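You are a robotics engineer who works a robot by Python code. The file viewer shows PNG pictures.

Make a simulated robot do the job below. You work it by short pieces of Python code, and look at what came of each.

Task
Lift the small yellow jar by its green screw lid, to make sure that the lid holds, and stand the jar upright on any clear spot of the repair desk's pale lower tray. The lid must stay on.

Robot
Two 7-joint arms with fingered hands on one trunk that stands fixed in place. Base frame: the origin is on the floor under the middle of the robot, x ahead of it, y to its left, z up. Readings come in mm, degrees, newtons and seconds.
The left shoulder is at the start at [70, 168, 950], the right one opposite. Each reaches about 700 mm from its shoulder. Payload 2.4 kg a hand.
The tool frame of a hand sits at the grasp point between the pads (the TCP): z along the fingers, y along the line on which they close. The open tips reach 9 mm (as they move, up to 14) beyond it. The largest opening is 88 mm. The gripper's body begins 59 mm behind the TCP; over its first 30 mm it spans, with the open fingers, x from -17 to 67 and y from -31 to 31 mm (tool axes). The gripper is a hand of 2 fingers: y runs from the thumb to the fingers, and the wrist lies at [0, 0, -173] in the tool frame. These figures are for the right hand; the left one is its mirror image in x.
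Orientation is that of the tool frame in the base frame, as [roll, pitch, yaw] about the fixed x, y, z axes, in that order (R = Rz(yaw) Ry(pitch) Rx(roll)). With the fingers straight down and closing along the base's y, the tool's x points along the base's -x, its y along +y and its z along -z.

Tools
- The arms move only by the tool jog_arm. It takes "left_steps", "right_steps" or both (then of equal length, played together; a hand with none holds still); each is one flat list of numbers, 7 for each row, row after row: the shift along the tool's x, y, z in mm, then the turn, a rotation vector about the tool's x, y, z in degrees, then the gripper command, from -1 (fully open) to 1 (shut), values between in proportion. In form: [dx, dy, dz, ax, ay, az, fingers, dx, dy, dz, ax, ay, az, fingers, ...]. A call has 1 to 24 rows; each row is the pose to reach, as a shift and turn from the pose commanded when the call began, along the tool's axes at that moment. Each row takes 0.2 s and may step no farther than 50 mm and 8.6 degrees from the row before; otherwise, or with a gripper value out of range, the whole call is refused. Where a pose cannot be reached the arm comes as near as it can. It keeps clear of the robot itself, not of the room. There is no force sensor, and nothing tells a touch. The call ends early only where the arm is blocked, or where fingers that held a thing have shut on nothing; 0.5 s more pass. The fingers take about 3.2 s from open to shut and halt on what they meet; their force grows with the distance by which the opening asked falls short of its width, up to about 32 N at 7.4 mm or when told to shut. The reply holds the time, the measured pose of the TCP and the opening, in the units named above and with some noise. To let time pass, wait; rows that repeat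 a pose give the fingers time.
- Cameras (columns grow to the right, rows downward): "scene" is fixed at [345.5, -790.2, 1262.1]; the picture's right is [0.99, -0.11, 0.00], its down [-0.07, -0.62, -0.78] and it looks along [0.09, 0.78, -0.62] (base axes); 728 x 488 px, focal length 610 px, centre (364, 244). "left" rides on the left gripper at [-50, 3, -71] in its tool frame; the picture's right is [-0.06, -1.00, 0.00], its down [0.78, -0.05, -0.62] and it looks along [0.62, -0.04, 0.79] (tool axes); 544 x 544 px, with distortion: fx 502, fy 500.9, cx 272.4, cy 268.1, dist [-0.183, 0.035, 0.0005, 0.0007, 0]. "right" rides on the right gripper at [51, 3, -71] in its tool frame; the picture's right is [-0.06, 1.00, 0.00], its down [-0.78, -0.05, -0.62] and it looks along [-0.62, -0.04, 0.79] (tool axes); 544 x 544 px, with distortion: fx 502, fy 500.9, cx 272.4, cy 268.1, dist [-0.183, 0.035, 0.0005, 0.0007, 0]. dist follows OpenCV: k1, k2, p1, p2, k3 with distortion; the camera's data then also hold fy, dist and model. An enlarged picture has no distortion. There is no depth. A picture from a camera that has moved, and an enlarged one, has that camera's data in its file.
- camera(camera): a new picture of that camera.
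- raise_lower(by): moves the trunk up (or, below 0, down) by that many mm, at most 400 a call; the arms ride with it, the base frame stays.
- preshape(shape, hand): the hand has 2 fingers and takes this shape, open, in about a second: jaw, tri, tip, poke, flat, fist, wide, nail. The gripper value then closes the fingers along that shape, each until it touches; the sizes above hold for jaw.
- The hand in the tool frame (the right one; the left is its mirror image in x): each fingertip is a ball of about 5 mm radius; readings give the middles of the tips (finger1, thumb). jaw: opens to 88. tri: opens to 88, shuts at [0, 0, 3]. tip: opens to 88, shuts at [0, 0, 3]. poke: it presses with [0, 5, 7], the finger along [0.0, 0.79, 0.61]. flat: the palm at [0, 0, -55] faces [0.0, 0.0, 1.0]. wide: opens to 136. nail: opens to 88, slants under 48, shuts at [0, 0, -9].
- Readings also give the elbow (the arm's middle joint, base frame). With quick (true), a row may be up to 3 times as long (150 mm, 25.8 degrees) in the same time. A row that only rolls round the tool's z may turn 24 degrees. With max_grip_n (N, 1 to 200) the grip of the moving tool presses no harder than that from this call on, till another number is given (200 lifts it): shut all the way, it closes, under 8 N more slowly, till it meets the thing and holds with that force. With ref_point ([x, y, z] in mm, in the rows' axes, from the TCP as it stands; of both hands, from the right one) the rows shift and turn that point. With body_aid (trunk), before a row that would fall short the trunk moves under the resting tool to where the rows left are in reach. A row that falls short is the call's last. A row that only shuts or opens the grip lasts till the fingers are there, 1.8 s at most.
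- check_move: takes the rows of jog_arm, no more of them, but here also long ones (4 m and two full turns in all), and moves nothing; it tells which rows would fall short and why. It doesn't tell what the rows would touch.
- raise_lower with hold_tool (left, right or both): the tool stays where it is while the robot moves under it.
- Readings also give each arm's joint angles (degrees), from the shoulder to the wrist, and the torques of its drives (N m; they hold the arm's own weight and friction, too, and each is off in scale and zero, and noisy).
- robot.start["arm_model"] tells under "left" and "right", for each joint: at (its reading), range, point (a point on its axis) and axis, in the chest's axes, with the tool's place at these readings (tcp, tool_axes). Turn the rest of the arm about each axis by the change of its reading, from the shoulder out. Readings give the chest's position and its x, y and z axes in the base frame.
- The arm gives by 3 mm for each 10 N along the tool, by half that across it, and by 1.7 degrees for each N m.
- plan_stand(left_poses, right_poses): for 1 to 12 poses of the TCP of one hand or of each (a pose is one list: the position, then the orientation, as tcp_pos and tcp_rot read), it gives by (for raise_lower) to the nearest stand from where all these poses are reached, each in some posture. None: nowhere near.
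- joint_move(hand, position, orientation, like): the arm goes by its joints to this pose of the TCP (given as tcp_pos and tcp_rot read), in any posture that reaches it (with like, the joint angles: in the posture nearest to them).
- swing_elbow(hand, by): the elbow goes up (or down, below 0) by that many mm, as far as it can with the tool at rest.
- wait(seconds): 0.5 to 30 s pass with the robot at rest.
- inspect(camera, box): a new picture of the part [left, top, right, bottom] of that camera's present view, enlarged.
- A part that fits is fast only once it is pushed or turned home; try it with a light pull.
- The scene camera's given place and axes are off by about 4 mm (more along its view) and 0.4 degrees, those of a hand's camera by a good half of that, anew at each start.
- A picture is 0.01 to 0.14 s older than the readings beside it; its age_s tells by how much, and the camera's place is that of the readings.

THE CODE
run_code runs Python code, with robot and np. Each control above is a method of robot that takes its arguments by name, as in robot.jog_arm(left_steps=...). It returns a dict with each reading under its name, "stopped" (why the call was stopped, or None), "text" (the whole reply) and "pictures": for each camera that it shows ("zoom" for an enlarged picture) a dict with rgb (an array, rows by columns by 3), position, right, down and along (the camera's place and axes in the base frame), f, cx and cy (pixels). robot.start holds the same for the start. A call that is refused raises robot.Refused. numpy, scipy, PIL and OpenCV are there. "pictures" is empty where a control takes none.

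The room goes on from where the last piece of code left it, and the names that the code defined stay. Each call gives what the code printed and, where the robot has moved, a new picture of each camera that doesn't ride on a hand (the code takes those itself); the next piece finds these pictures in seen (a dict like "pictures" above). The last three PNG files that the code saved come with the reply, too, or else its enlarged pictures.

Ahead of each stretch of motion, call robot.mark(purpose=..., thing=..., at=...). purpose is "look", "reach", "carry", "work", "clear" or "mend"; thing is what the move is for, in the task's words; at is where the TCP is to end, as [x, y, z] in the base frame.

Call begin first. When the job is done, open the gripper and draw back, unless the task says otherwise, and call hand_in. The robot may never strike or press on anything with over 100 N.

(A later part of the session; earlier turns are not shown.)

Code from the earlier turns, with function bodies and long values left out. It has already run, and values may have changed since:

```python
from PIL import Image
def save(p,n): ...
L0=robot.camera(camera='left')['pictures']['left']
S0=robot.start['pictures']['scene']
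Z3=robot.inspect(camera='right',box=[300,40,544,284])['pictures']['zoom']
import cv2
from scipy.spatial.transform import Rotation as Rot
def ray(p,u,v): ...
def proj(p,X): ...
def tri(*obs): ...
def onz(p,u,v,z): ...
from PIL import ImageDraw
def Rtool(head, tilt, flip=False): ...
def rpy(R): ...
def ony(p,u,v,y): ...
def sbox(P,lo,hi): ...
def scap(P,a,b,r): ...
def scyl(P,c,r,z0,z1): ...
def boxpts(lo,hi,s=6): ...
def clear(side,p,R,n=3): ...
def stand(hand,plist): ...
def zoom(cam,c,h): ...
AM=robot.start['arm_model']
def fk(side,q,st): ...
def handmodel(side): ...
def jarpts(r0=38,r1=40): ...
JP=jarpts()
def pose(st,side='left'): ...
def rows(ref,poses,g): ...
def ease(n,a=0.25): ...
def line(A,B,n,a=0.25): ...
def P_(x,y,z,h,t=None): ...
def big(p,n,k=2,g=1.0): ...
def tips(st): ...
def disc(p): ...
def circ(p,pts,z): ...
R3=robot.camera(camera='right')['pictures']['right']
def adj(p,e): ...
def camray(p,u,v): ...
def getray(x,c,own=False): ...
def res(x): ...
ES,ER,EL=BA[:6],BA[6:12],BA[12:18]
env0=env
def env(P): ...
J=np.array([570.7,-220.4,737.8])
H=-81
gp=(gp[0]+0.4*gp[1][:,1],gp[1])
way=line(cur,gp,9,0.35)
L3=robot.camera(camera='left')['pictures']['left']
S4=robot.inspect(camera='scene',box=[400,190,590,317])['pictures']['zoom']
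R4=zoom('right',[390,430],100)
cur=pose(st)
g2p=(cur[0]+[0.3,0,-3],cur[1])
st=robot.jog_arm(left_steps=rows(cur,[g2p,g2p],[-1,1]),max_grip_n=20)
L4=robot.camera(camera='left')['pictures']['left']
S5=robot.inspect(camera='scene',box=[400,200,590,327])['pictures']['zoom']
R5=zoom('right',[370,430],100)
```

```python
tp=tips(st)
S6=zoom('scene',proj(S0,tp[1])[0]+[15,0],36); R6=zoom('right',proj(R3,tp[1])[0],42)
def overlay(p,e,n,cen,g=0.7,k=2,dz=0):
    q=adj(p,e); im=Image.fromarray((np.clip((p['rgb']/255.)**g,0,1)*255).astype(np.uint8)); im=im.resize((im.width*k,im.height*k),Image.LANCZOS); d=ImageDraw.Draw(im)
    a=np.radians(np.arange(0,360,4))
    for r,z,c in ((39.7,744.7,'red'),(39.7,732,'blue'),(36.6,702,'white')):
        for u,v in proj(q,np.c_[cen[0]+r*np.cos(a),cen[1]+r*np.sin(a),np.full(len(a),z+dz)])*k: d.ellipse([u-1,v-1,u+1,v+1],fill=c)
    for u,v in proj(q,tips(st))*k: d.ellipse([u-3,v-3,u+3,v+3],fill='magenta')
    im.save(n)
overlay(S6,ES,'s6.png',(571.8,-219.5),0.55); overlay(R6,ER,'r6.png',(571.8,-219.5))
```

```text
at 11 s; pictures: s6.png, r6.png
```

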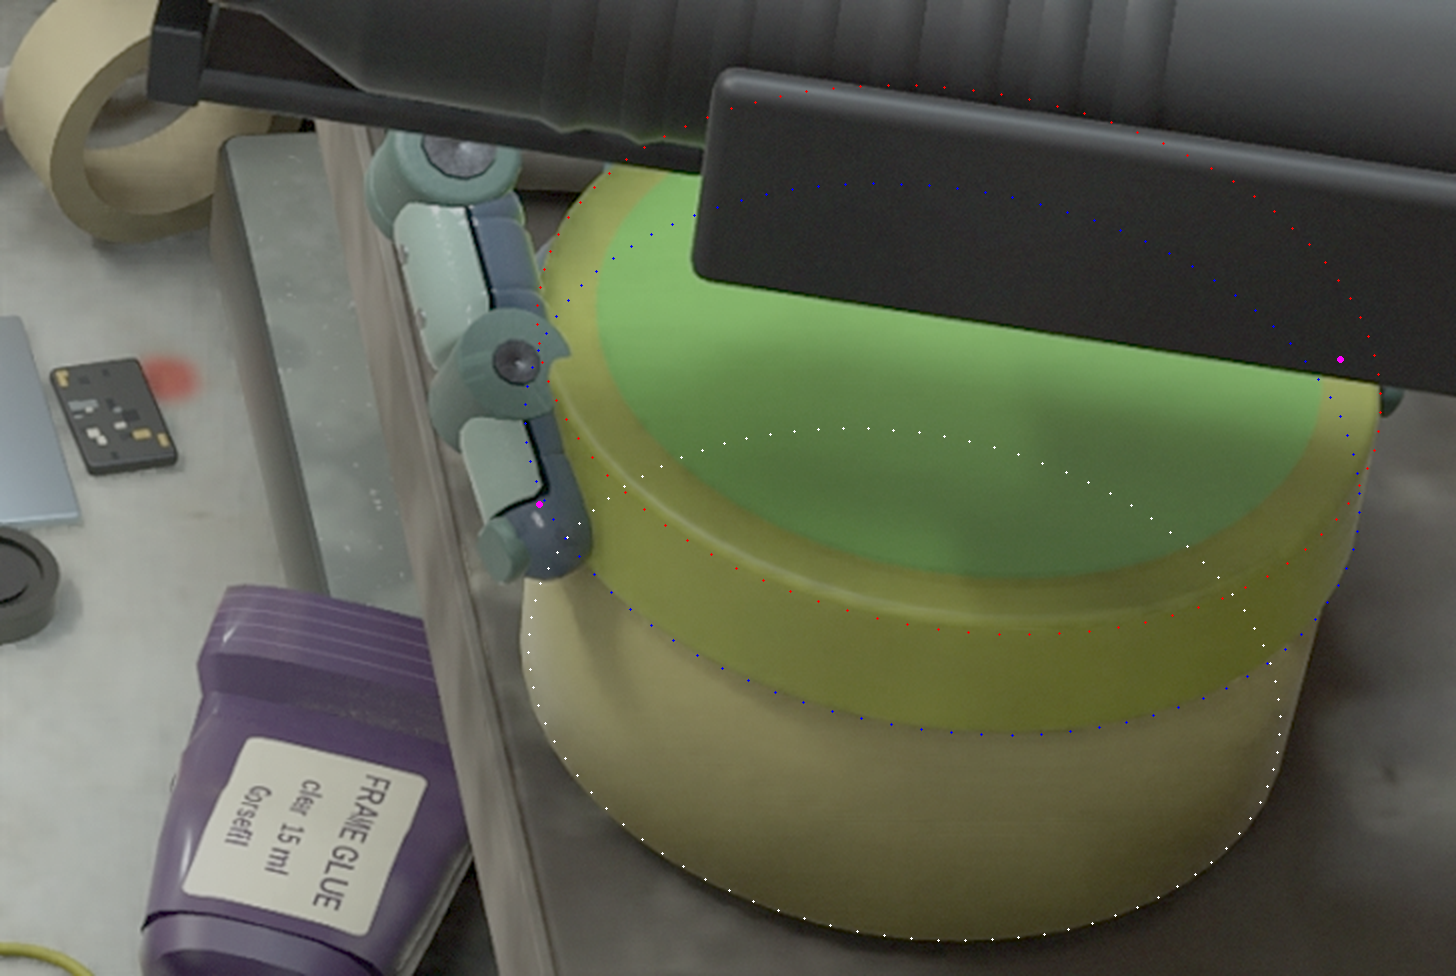

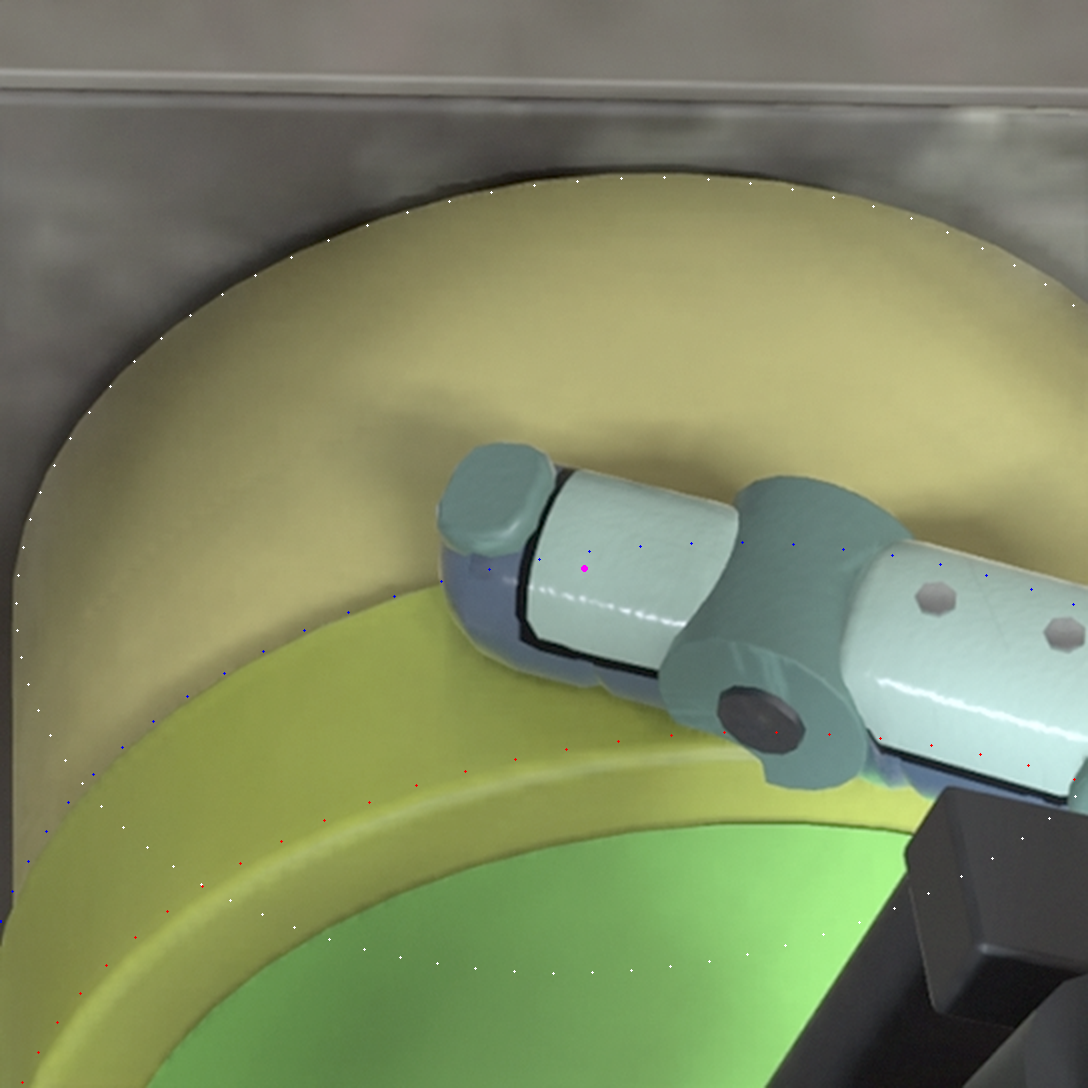

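```python
st=robot.jog_arm(left_steps=[0,0,0,0,0,0,1],max_grip_n=8); print(st['text']); print(tips(st).round(1))
tp=tips(st)
S7=zoom('scene',proj(S0,tp[1])[0]+[15,0],36); R7=zoom('right',proj(R3,tp[1])[0],42)
L5=robot.camera(camera='left')['pictures']['left']; big(L5,'l5.png')
overlay(S7,ES,'s6.png',(571.8,-219.5),0.55); overlay(R7,ER,'r6.png',(571.8,-219.5))
print(circ(adj(L5,EL),disc(L5)[::6],745.7))
```

```text
time: 11.4
left_tcp_pos: [571.9, -216.2, 736.2]
left_tcp_rot: [179.9, 63.0, 98.9]
left_gripper_width: 72.1
left_shape: jaw
left_fingertips: [[0.1, 41.1, 4.5], [0.1, -42.1, 3.2]]
left_joint angles: [93.8, -9.9, -64.2, 40.4, -76.1, 48.4, -140.8]
left_joint torques: [10.47, -0.79, 3.53, 1.55, 0.0, -0.04, 0.08]
left_elbow: [352.0, 97.3, 800.3]
right_tcp_pos: [312.8, -261.4, 883.4]
right_tcp_rot: [-179.8, -4.7, -180.0]
right_gripper_width: 88.1
right_shape: jaw
right_fingertips: [[0.0, 48.6, 3.1], [0.4, -50.4, 2.8]]
right_joint angles: [169.9, 69.4, -114.5, 115.4, 128.3, -115.5, -40.3]
right_joint torques: [3.72, -5.68, 2.47, -1.69, 0.03, -0.06, -0.03]
right_elbow: [156.7, -409.2, 949.7]
left joints allow a turn about the tool's z of: [30.0, -330.0]
trunk travel left (down, up): [-83.0, 767.0]
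chest position: [78.2, -2.3, 853.9]
chest axes: [[0.9548, 0.0005, -0.2971], [0.0, 1.0, 0.0018], [0.2971, -0.0017, 0.9548]]
[[ 613.1 -213.7  734.1]
 [ 530.8 -225.5  734.6]]
(array([ 572.6, -218.7,   33.7]), np.float64(0.2))
at 11 s; pictures: scene, l5.png, s6.png, r6.png
```

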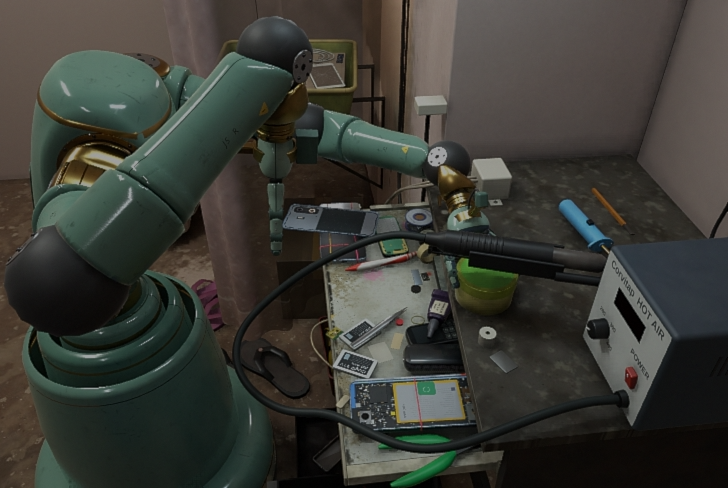

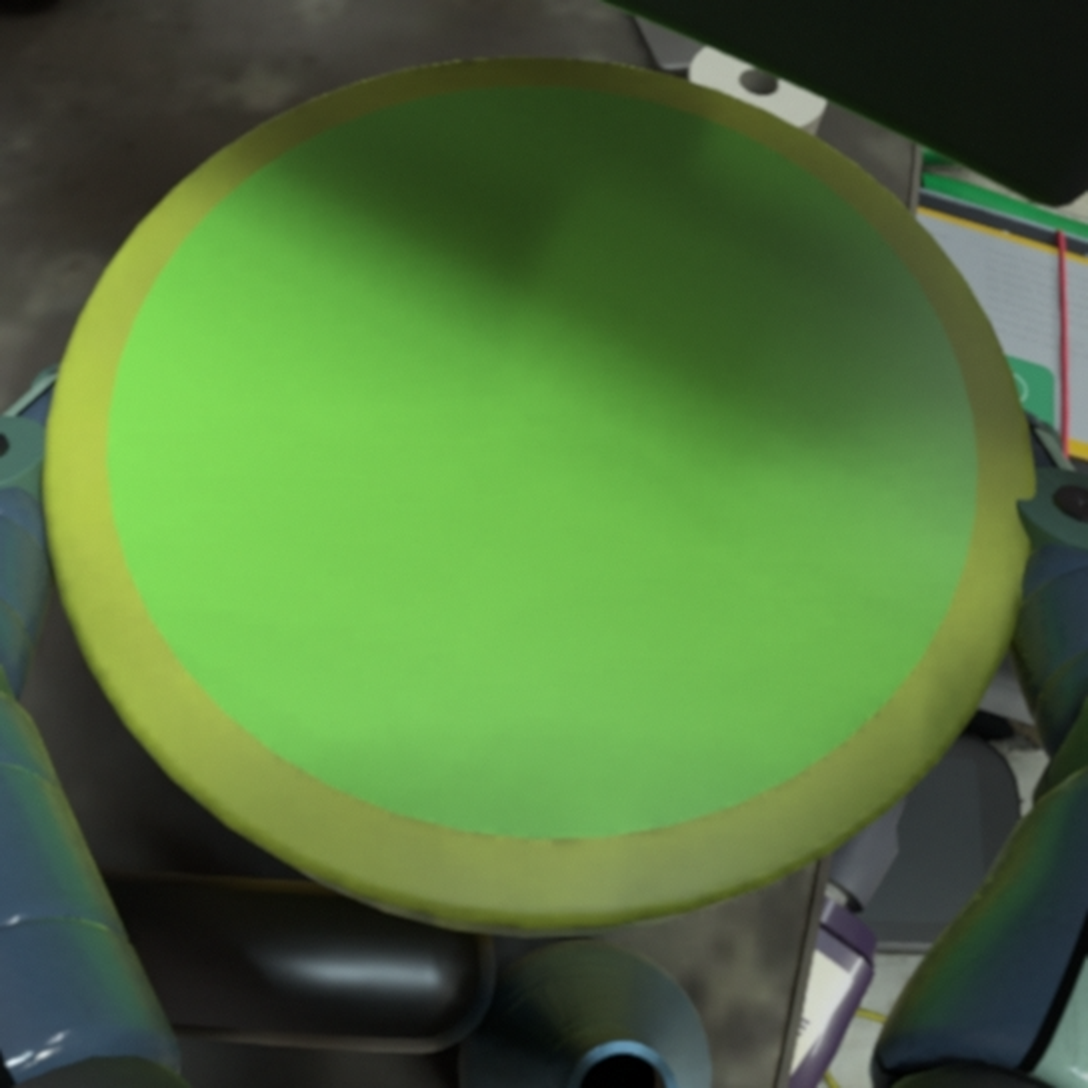

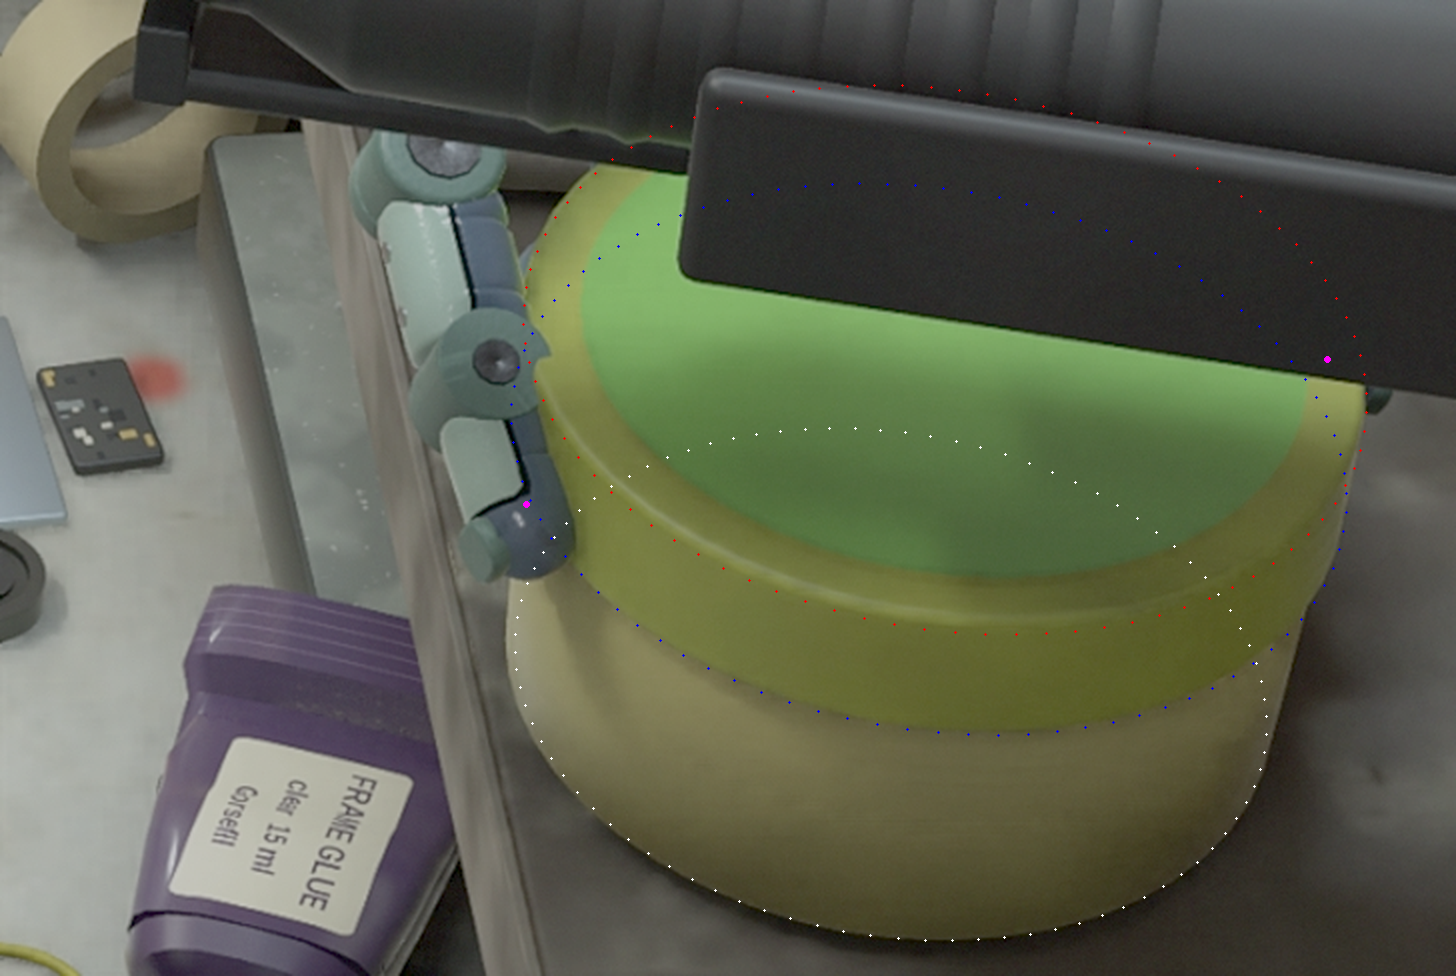

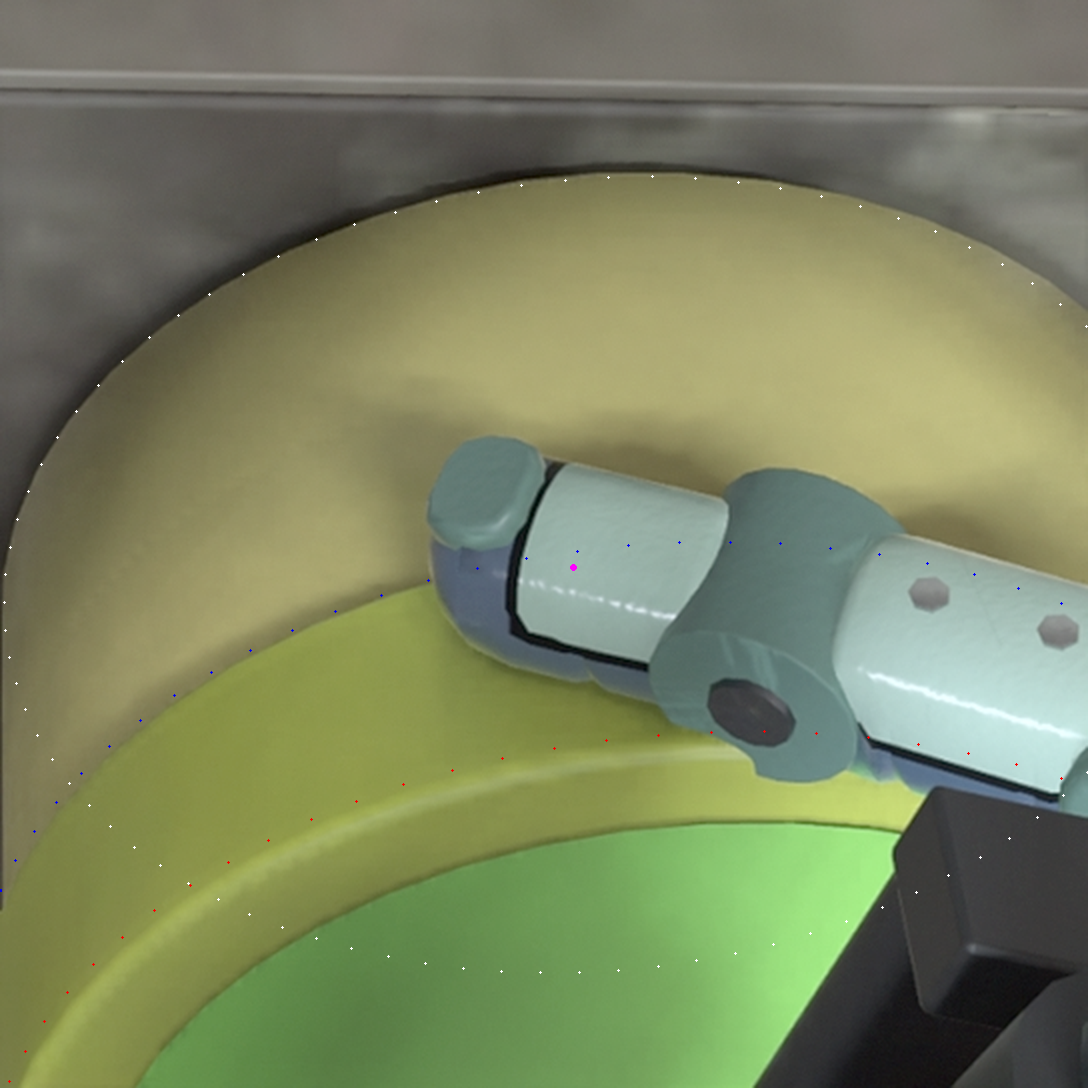

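```python
Sa,Ra=adj(S7,ES),adj(R7,ER)
p,R=pose(st)
ball=tri((Sa,524/2,527/2),(Ra,520/2,578/2)); scr=tri((Sa,495/2,360/2),(Ra,751/2,711/2)); nail=tri((Sa,478/2,550/2),(Ra,482/2,487/2))
dS=[(581,310),(600,400),(680,495),(800,555),(950,577),(1100,562),(1220,510),(1290,440),(1305,385),(605,225),(650,175)]
dR=[(135,1085),(220,990),(350,910),(500,855),(650,828),(800,822),(890,830)]
cS=circ(Sa,np.array(dS)/2,745.7);cR=circ(Ra,np.array(dR)/2,745.7);print(cS,cR)
c=cS[0][:2]
kn=scr[0]+6.5*R[:,0]
for n,X in (('ball',ball[0]),('knuckle',kn),('nail',nail[0])): print(n,X.round(1),'r',np.linalg.norm(X[:2]-c).round(1),'tool',(R.T@(X-p)).round(1))
print(ball,scr)
for t in (0,.25,.5,.75,1):
    X=ball[0]*(1-t)+kn*t; print(t,np.linalg.norm(X[:2]-c).round(1),X[2].round(1))
# jar body radius from silhouettes
for u,v in ((507,630),(1290,690),(1300,630),(1345,500)):
    o,d=ray(Sa,u/2,v/2); n=np.array([-d[1],d[0]]);n/=np.linalg.norm(n); print('sil r',abs((c-o[:2])@n).round(1))
```

```text
(array([ 571.1, -218.8,   34.1]), np.float64(0.65)) (array([ 572.9, -218.7,   34.8]), np.float64(0.04))
ball [ 529.9 -228.8  735.3] r 42.4 tool [ -1.9 -43.5   5.6]
knuckle [ 528.  -214.9  740.6] r 43.2 tool [ -0.3 -43.1  -9.3]
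nail [ 525.  -230.5  733.8] r 47.6 tool [ -1.  -48.6   7.1]
(array([ 529.9, -228.8,  735.3]), [0.5, 0.5]) (array([ 528.5, -217.8,  746.4]), [0.0, 0.0])
0 42.4 735.3
0.25 42.2 736.6
0.5 42.2 738.0
0.75 42.6 739.3
1 43.2 740.6
sil r 36.6
sil r 38.7
sil r 38.5
sil r 40.1
at 11 s; pictures: none, as the robot has not moved
```

```python
cur=pose(st); GRIP=cur
robot.mark(purpose='carry',thing='small yellow jar, held by its green lid',at=[443,-112,654])
up=(cur[0]+[-1,-2,10],cur[1])
st=robot.jog_arm(left_steps=rows(cur,line(cur,up,3,0.35),1),max_grip_n=12); print(st['text'])
S8=zoom('scene',[480,275],50); R8=zoom('right',[370,420],90)
L6=robot.camera(camera='left')['pictures']['left']; big(L6,'l5.png')
overlay(S8,ES,'s6.png',(570.8,-221.3),0.55,dz=10); overlay(R8,ER,'r6.png',(570.8,-221.3),dz=10)
print(circ(adj(L6,EL),disc(L6)[::6],755.7))
```

```text
time: 12.4
left_tcp_pos: [570.2, -218.5, 747.2]
left_tcp_rot: [180.0, 63.0, 98.9]
left_gripper_width: 72.1
left_shape: jaw
left_fingertips: [[0.1, 41.1, 4.5], [0.1, -42.1, 3.2]]
left_joint angles: [95.1, -10.0, -64.2, 40.6, -76.2, 48.9, -139.3]
left_joint torques: [11.21, -1.21, 4.23, 1.85, 0.19, -0.15, 0.03]
left_elbow: [353.1, 95.2, 806.5]
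right_tcp_pos: [312.8, -261.4, 883.4]
right_tcp_rot: [-179.8, -4.7, -180.0]
right_gripper_width: 88.1
right_shape: jaw
right_fingertips: [[0.0, 48.6, 3.1], [0.4, -50.4, 2.8]]
right_joint angles: [169.9, 69.4, -114.5, 115.5, 128.3, -115.5, -40.2]
right_joint torques: [3.66, -5.29, 2.54, -1.68, 0.03, -0.07, -0.02]
right_elbow: [156.7, -409.2, 949.7]
left joints allow a turn about the tool's z of: [30.0, -320.0]
trunk travel left (down, up): [-83.0, 767.0]
chest position: [78.3, -2.3, 853.9]
chest axes: [[0.9548, 0.0005, -0.2972], [0.0, 1.0, 0.0018], [0.2972, -0.0017, 0.9548]]
(array([ 574.2, -219.2,   32.1]), np.float64(3.24))
at 13 s; pictures: scene, l5.png, s6.png, r6.png
```

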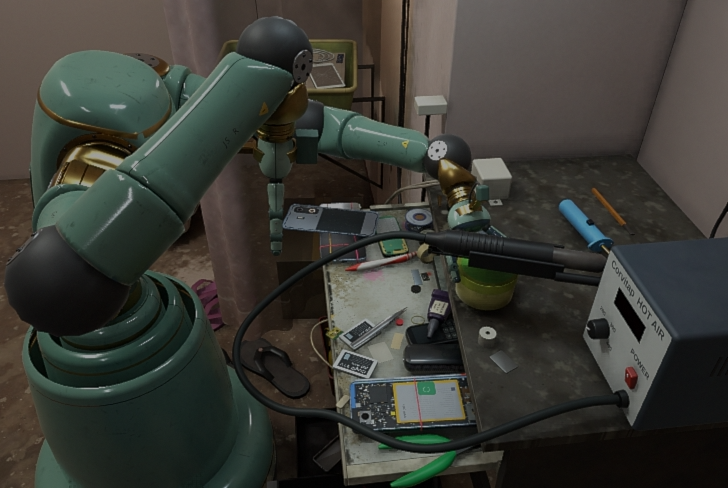

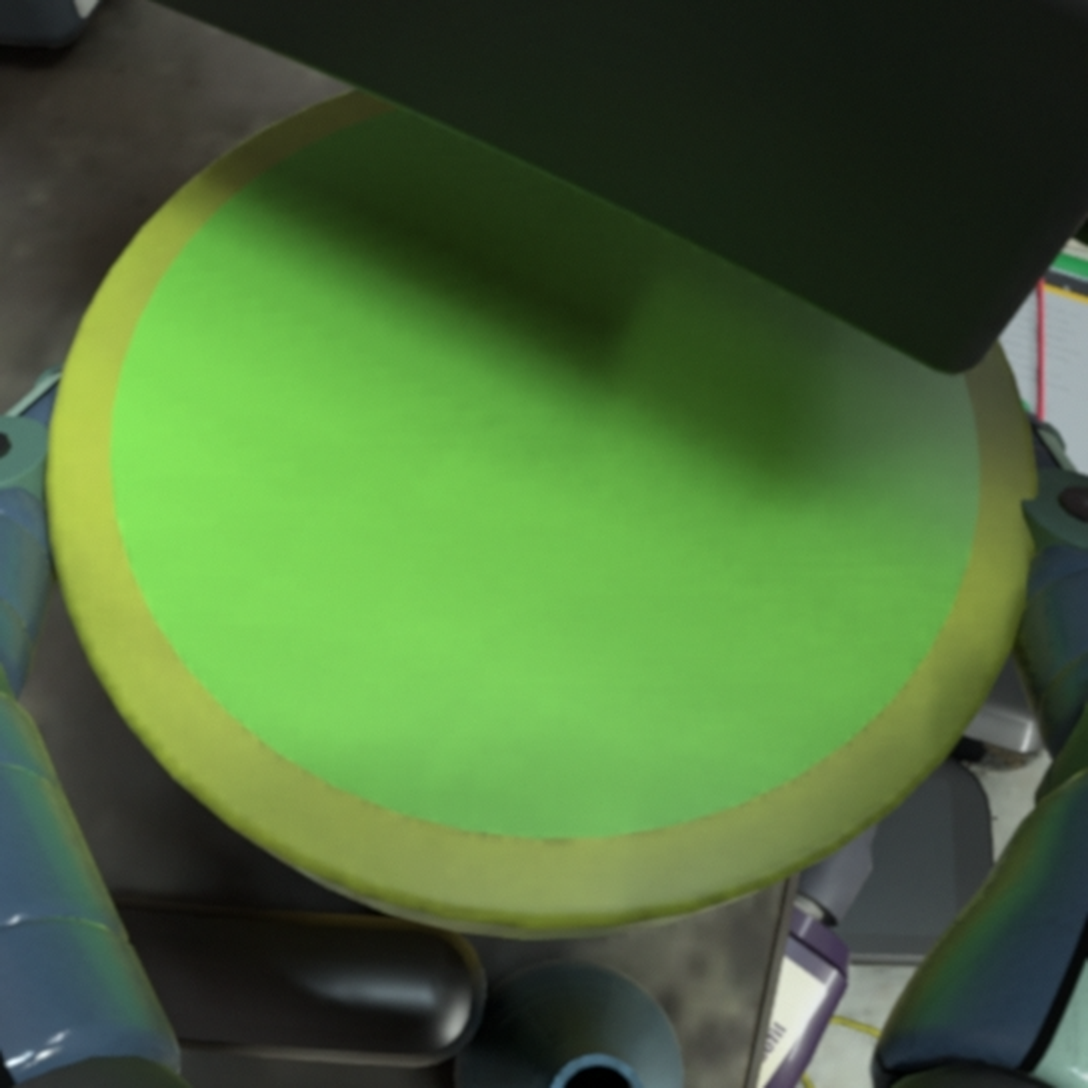

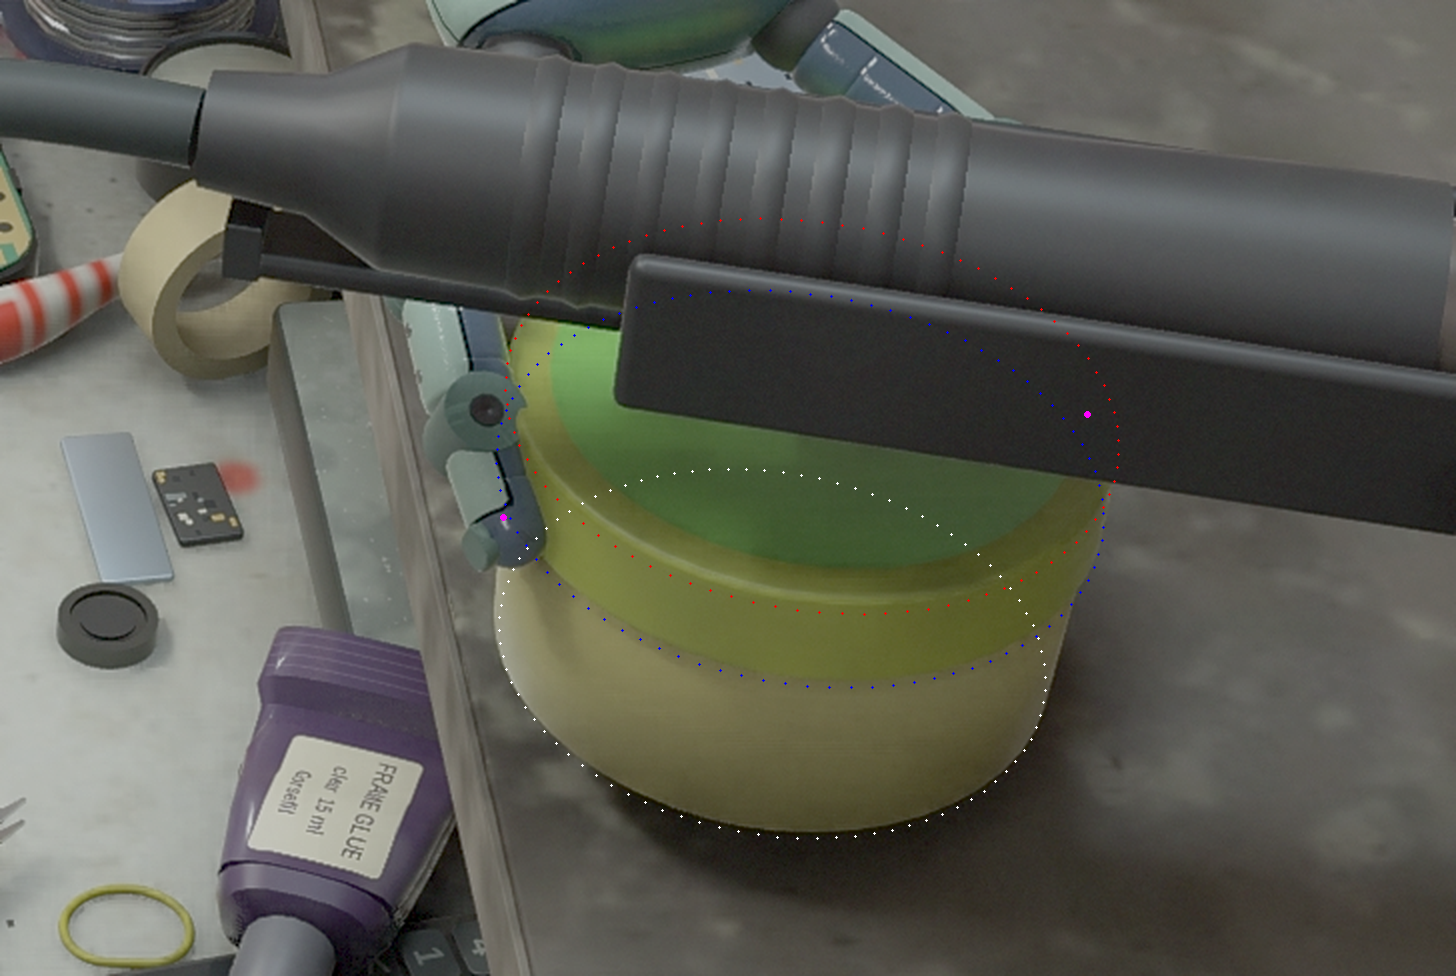

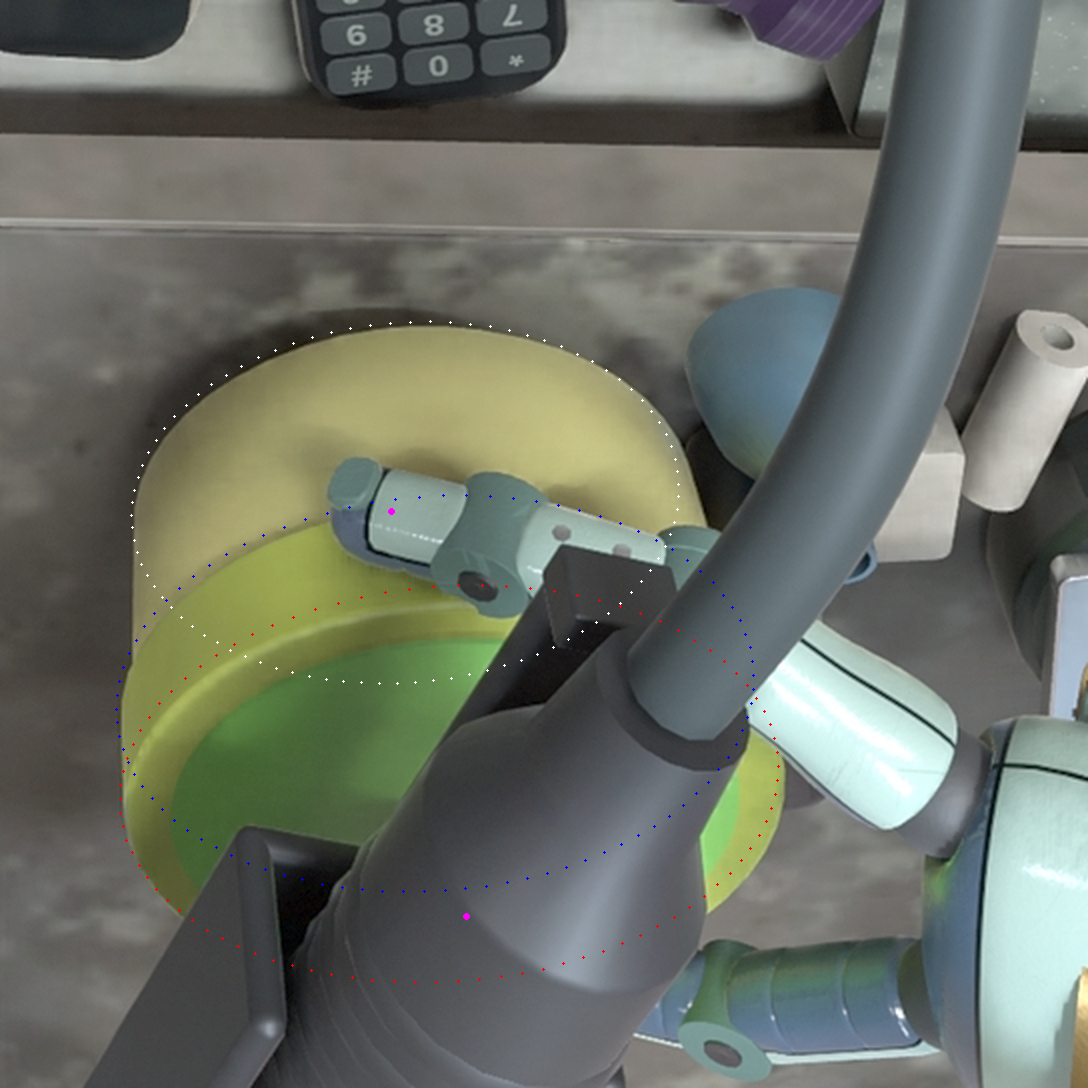

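```python
ST=robot.inspect(camera='scene',box=[305,225,470,335])['pictures']['zoom']; STa=adj(ST,ES); Z3a=adj(Z3,ER)
def ortho(p,z,x0=350,x1=550,y0=-220,y1=0,k=3):
    xs=np.arange(x0,x1,1/k); ys=np.arange(y1,y0,-1/k); X,Y=np.meshgrid(xs,ys)
    uv=proj(p,np.c_[X.ravel(),Y.ravel(),np.full(X.size,z)]).reshape(*X.shape,2).astype(np.float32)-0.5
    return cv2.remap(p['rgb'],uv[...,0],uv[...,1],cv2.INTER_LINEAR)
for z in range(610,627,2):
    a=ortho(STa,z,385,460,-130,-65).astype(np.float32);b=ortho(Z3a,z,385,460,-130,-65).astype(np.float32)
    f=lambda a:(lambda g:cv2.GaussianBlur(g,(0,0),2)-cv2.GaussianBlur(g,(0,0),12))(np.log(a[...,1]+5))
    A,B=f(a),f(b); m=cv2.matchTemplate(A,B[24:-24,24:-24],cv2.TM_CCOEFF_NORMED); _,mx,_,l=cv2.minMaxLoc(m); print(z,round(mx,2),(np.array(l)-24)/3)
ims=[]
for p in (STa,Z3a):
    im=Image.fromarray(ortho(p,618)); d=ImageDraw.Draw(im)
    for x in range(360,550,20): d.text(((x-350)*3,2),str(x),fill='yellow')
    for y in range(-200,0,20): d.text((2,-y*3),str(y),fill='yellow')
    cx,cy=443,-113; d.ellipse([(cx-350-40)*3,(-cy-40)*3,(cx-350+40)*3,(-cy+40)*3],outline='red'); ims.append(np.array(im))
Image.fromarray(np.hstack(ims)).save('o.png'); big(ST,'st.png',2,0.7)
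```

```text
610 0.99 [-3.33333333 -4.66666667]
612 0.99 [-2.66666667 -3.33333333]
614 0.99 [-2.33333333 -2.        ]
616 0.99 [-1.66666667 -0.33333333]
618 0.99 [-1.33333333  1.        ]
620 0.99 [-0.66666667  2.33333333]
622 0.99 [0. 4.]
624 0.99 [0.33333333 5.33333333]
626 0.99 [1.         6.66666667]
at 13 s; pictures: o.png, st.png
```

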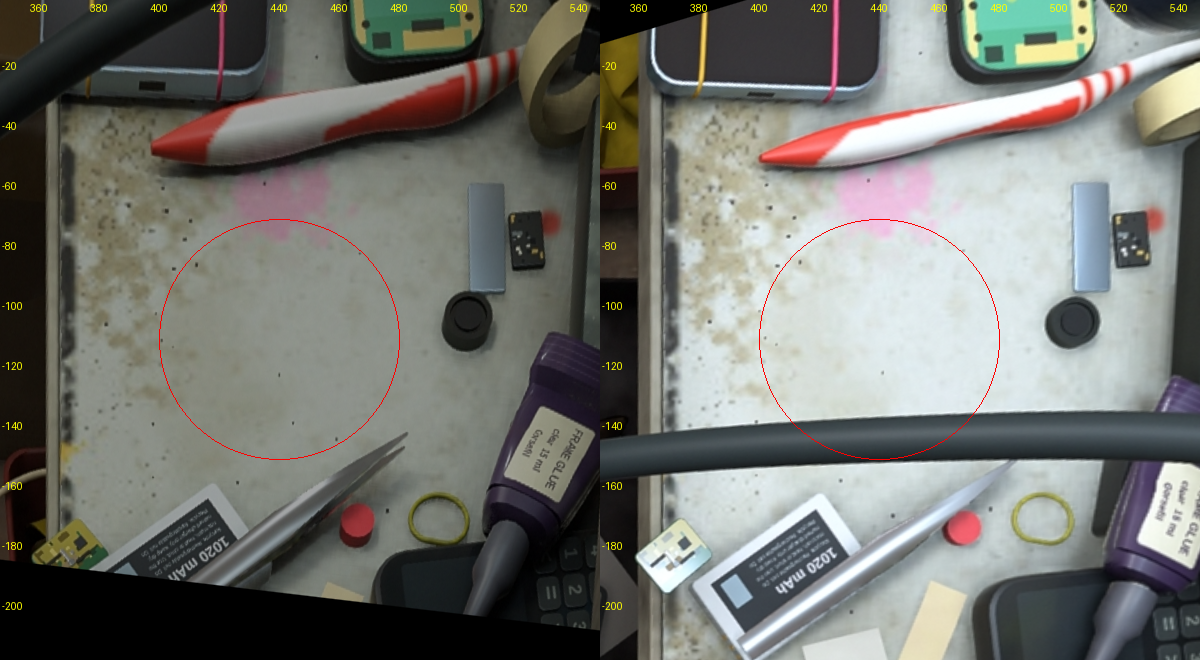

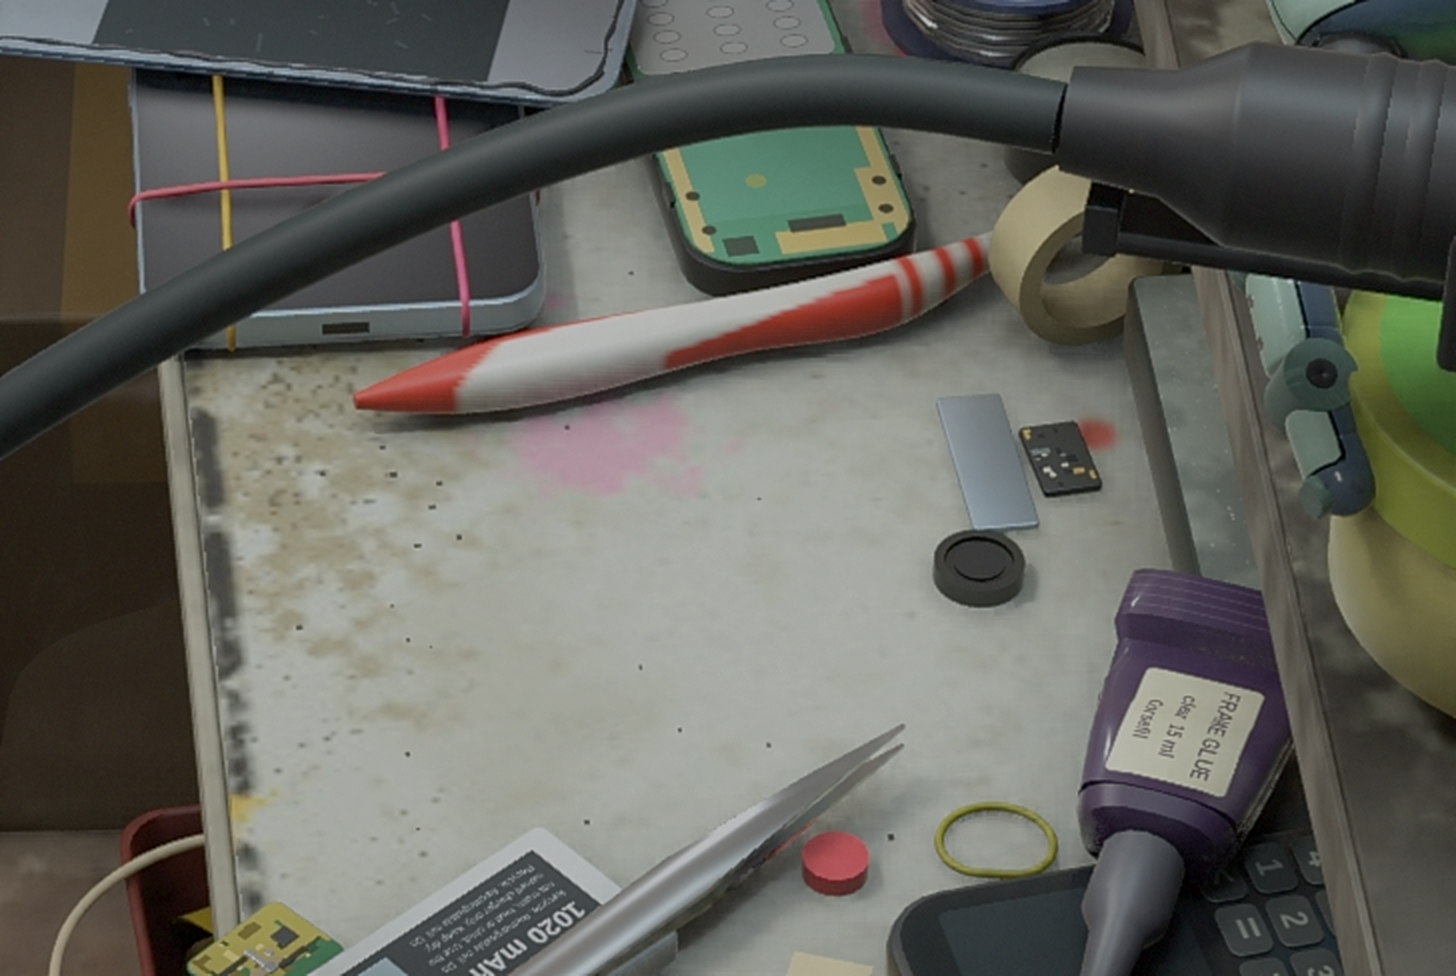

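```python
print('curtain',[onz(S0,235,325,z) for z in (0,100,200,300)],[onz(L0,115,70,z) for z in (0,100,200,300)])
for u,v in ((175,60),(215,100),(245,200),(255,280)):
    print([ony(S0,u,v,y) for y in (300,400,500)])
cur=pose(st); JO=cur[1].T@(np.array([570.8,-221,cur[0][2]])-cur[0]); print(JO)
from scipy.interpolate import PchipInterpolator
def jp(x,y,z,h):
    R=Rot.from_euler('z',h+81.1,degrees=True).as_matrix()@cur[1]; return (np.array([x,y,z])-R@JO,R)
K=np.array([(570.8,-221,747.2,-81.1),(556,-226,746.5,-84),(537,-225,746.5,-88),(515,-214,747,-90),(492,-192,747,-89),(462,-152,738,-84),(439,-119,708,-77),(432,-110,668,-75)])
sl=np.r_[0,np.cumsum(np.linalg.norm(np.diff(K[:,:3],axis=0),axis=1)*np.array([1.5,1.5,1.4,1.2,1,1,1]))]
f=PchipInterpolator(sl/sl[-1],K); KK=f(ease(22,0.15)); way=[jp(*k) for k in KK]
for k,(p,R) in zip(KK,way):
    print(k.round(),clear('left',p,R,2),sorted([(round(float(d.min()),1),e) for e,d in env(JP+k[:3]+[0,0,2.3]).items()])[:2])
print(robot.check_move(left_steps=rows(cur,way,1))['text'])
```

```text
curtain [array([120.3, 457.4,   0. ]), array([138.1, 358.5, 100. ]), array([155.9, 259.7, 200. ]), array([173.8, 160.8, 300. ])] [array([129.1, 362.4,   0. ]), array([159.1, 332.4, 100. ]), array([189. , 302.4, 200. ]), array([218.9, 272.4, 300. ])]
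[array([131.2, 300. , 839.2]), array([111.6, 400. , 800.4]), array([ 91.9, 500. , 761.7])]
[array([189.7, 300. , 759.1]), array([175.4, 400. , 712.9]), array([161.1, 500. , 666.8])]
[array([217.8, 300. , 529.6]), array([206.1, 400. , 462.4]), array([194.4, 500. , 395.2])]
[array([213.8, 300. , 302.6]), array([201.7, 400. , 214.6]), array([189.6, 500. , 126.6])]
[-1.16345321  0.20599995  2.28340549]
[ 569. -222.  747.  -81.] [(14.4, 'fing', 'cradle'), (22.0, 'box', 'tin')] [(3.9, 'bottle'), (4.5, 'slab')]
[ 565. -224.  747.  -82.] [(13.3, 'fing', 'cradle'), (22.7, 'fing', 'wand')] [(4.7, 'bottle'), (7.0, 'slab')]
[ 559. -226.  747.  -83.] [(12.0, 'fing', 'cradle'), (21.5, 'box', 'bottle')] [(6.2, 'bottle'), (10.1, 'slab')]
[ 549. -226.  746.  -86.] [(11.4, 'fing', 'cradle'), (22.0, 'box', 'bottle')] [(6.7, 'bottle'), (10.6, 'desk')]
[ 540. -225.  746.  -88.] [(11.5, 'fing', 'cradle'), (22.5, 'cam', 'wand')] [(8.2, 'bottle'), (10.6, 'desk')]
[ 530. -223.  747.  -89.] [(14.7, 'fing', 'cradle'), (21.8, 'cam', 'wand')] [(9.7, 'bottle'), (10.7, 'desk')]
[ 521. -218.  747.  -90.] [(22.0, 'fing', 'cradle'), (22.3, 'fing', 'cable')] [(10.0, 'bottle'), (11.0, 'desk')]
[ 512. -212.  747.  -90.] [(19.2, 'fing', 'bottle'), (21.7, 'fing', 'cable')] [(11.1, 'desk'), (11.2, 'bottle')]
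[ 504. -205.  747.  -90.] [(16.3, 'fing', 'bottle'), (21.9, 'fing', 'cable')] [(11.1, 'desk'), (13.0, 'bottle')]
[ 495. -196.  747.  -89.] [(14.6, 'fing', 'bottle'), (22.7, 'fing', 'cable')] [(11.1, 'desk'), (16.0, 'bottle')]
[ 487. -186.  747.  -88.] [(16.2, 'fing', 'bottle'), (24.2, 'fing', 'cable')] [(14.0, 'desk'), (21.0, 'bottle')]
[ 478. -174.  745.  -87.] [(20.8, 'fing', 'bottle'), (27.4, 'fing', 'cable')] [(20.5, 'desk'), (26.3, 'cradle')]
[ 469. -162.  741.  -86.] [(27.9, 'fing', 'bottle'), (32.4, 'fing', 'cable')] [(28.5, 'desk'), (30.0, 'cable')]
[ 461. -151.  738.  -84.] [(36.3, 'fing', 'bottle'), (37.4, 'fing', 'cable')] [(32.9, 'cable'), (36.0, 'desk')]
[ 454. -140.  732.  -82.] [(40.0, 'fing', 'desk'), (43.7, 'fing', 'cable')] [(38.7, 'cable'), (43.9, 'desk')]
[ 447. -130.  723.  -79.] [(42.1, 'fing', 'desk'), (48.9, 'fing', 'small')] [(47.4, 'trayitems'), (47.6, 'cable')]
[ 441. -121.  713.  -78.] [(45.1, 'fing', 'desk'), (55.6, 'fing', 'small')] [(42.7, 'trayitems'), (56.6, 'desk')]
[ 437. -116.  702.  -76.] [(48.2, 'fing', 'desk'), (53.2, 'fing', 'trayitems')] [(38.7, 'trayitems'), (46.4, 'phones')]
[ 434. -113.  689.  -76.] [(41.4, 'box', 'phones'), (43.1, 'fing', 'trayitems')] [(35.8, 'tray'), (36.8, 'trayitems')]
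[ 433. -111.  678.  -75.] [(30.2, 'box', 'phones'), (35.2, 'fing', 'trayitems')] [(24.6, 'tray'), (32.8, 'phones')]
[ 432. -110.  670.  -75.] [(23.1, 'box', 'phones'), (30.8, 'fing', 'trayitems')] [(17.5, 'tray'), (31.9, 'phones')]
[ 432. -110.  668.  -75.] [(20.7, 'box', 'phones'), (29.4, 'fing', 'trayitems')] [(15.1, 'tray'), (31.8, 'phones')]
every row is in reach
left fingertips at the last pose, as now bent (base frame): [[472.0, -101.0, 665.0], [391.0, -122.0, 666.0]]
at 13 s; pictures: scene
```

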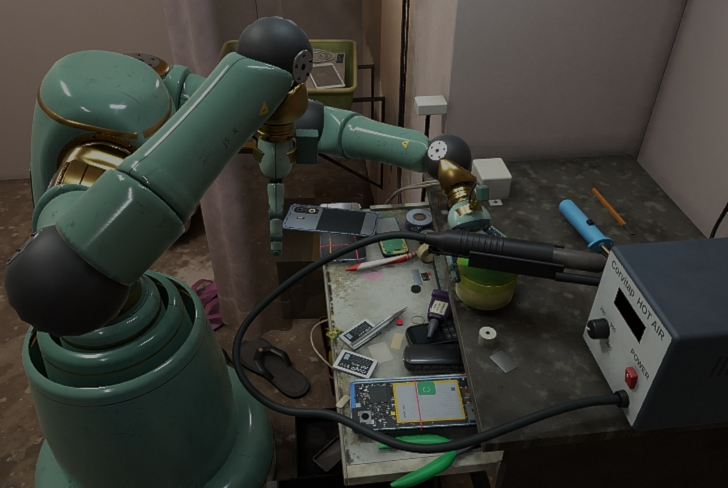

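```python
K[-2]=(441,-122,715,-78); K[-1]=(432,-110,682,-75)
sl=np.r_[0,np.cumsum(np.linalg.norm(np.diff(K[:,:3],axis=0),axis=1)*np.array([1.5,1.5,1.4,1.2,1,1,1]))]
f=PchipInterpolator(sl/sl[-1],K); KK=f(ease(20,0.15)); way=[jp(*k) for k in KK]
robot.mark(purpose='carry',thing='small yellow jar, to a clear spot of the pale lower tray',at=[432,-108,652])
st=robot.jog_arm(left_steps=rows(cur,way,1)); print(st['text']); print(way[-1][0])
S9=robot.inspect(camera='scene',box=[260,170,480,317])['pictures']['zoom']; R9=zoom('right',[454,190],90)
L7=robot.camera(camera='left')['pictures']['left']; big(L7,'l5.png')
p,R=pose(st); c=p+R@JO; dz=p[2]-736.2
overlay(S9,ES,'s6.png',c,0.55,dz=dz); overlay(R9,ER,'r6.png',c,dz=dz)
print(c,circ(adj(L7,EL),disc(L7)[::6],745.7+dz))
```

```text
time: 17.4
left_tcp_pos: [430.9, -107.0, 682.8]
left_tcp_rot: [179.5, 62.9, 104.7]
left_gripper_width: 72.1
left_shape: jaw
left_fingertips: [[0.1, 41.1, 4.5], [0.1, -42.1, 3.2]]
left_joint angles: [79.4, 30.4, -76.9, 113.5, -119.1, 34.9, -83.0]
left_joint torques: [8.88, -0.05, 5.02, 1.57, -0.06, -0.36, 0.04]
left_elbow: [312.1, 280.9, 740.5]
right_tcp_pos: [312.8, -261.4, 883.4]
right_tcp_rot: [-179.8, -4.7, -180.0]
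right_gripper_width: 88.1
right_shape: jaw
right_fingertips: [[0.0, 48.6, 3.1], [0.4, -50.4, 2.8]]
right_joint angles: [169.8, 69.5, -114.5, 115.4, 128.1, -115.5, -40.4]
right_joint torques: [3.76, -5.52, 2.47, -1.71, 0.04, -0.06, -0.03]
right_elbow: [157.8, -410.0, 949.9]
left joints allow a turn about the tool's z of: [150.0, -300.0]
trunk travel left (down, up): [-83.0, 767.0]
chest position: [76.9, -0.9, 853.7]
chest axes: [[0.955, 0.0003, -0.2967], [0.0, 1.0, 0.001], [0.2967, -0.0009, 0.955]]
[ 431.13773706 -107.57791358  682.        ]
[ 431.76840885 -109.41988698  682.79638573] (array([ 430.9, -108.2,   33.4]), np.float64(0.55))
at 18 s; pictures: scene, l5.png, s6.png, r6.png
```

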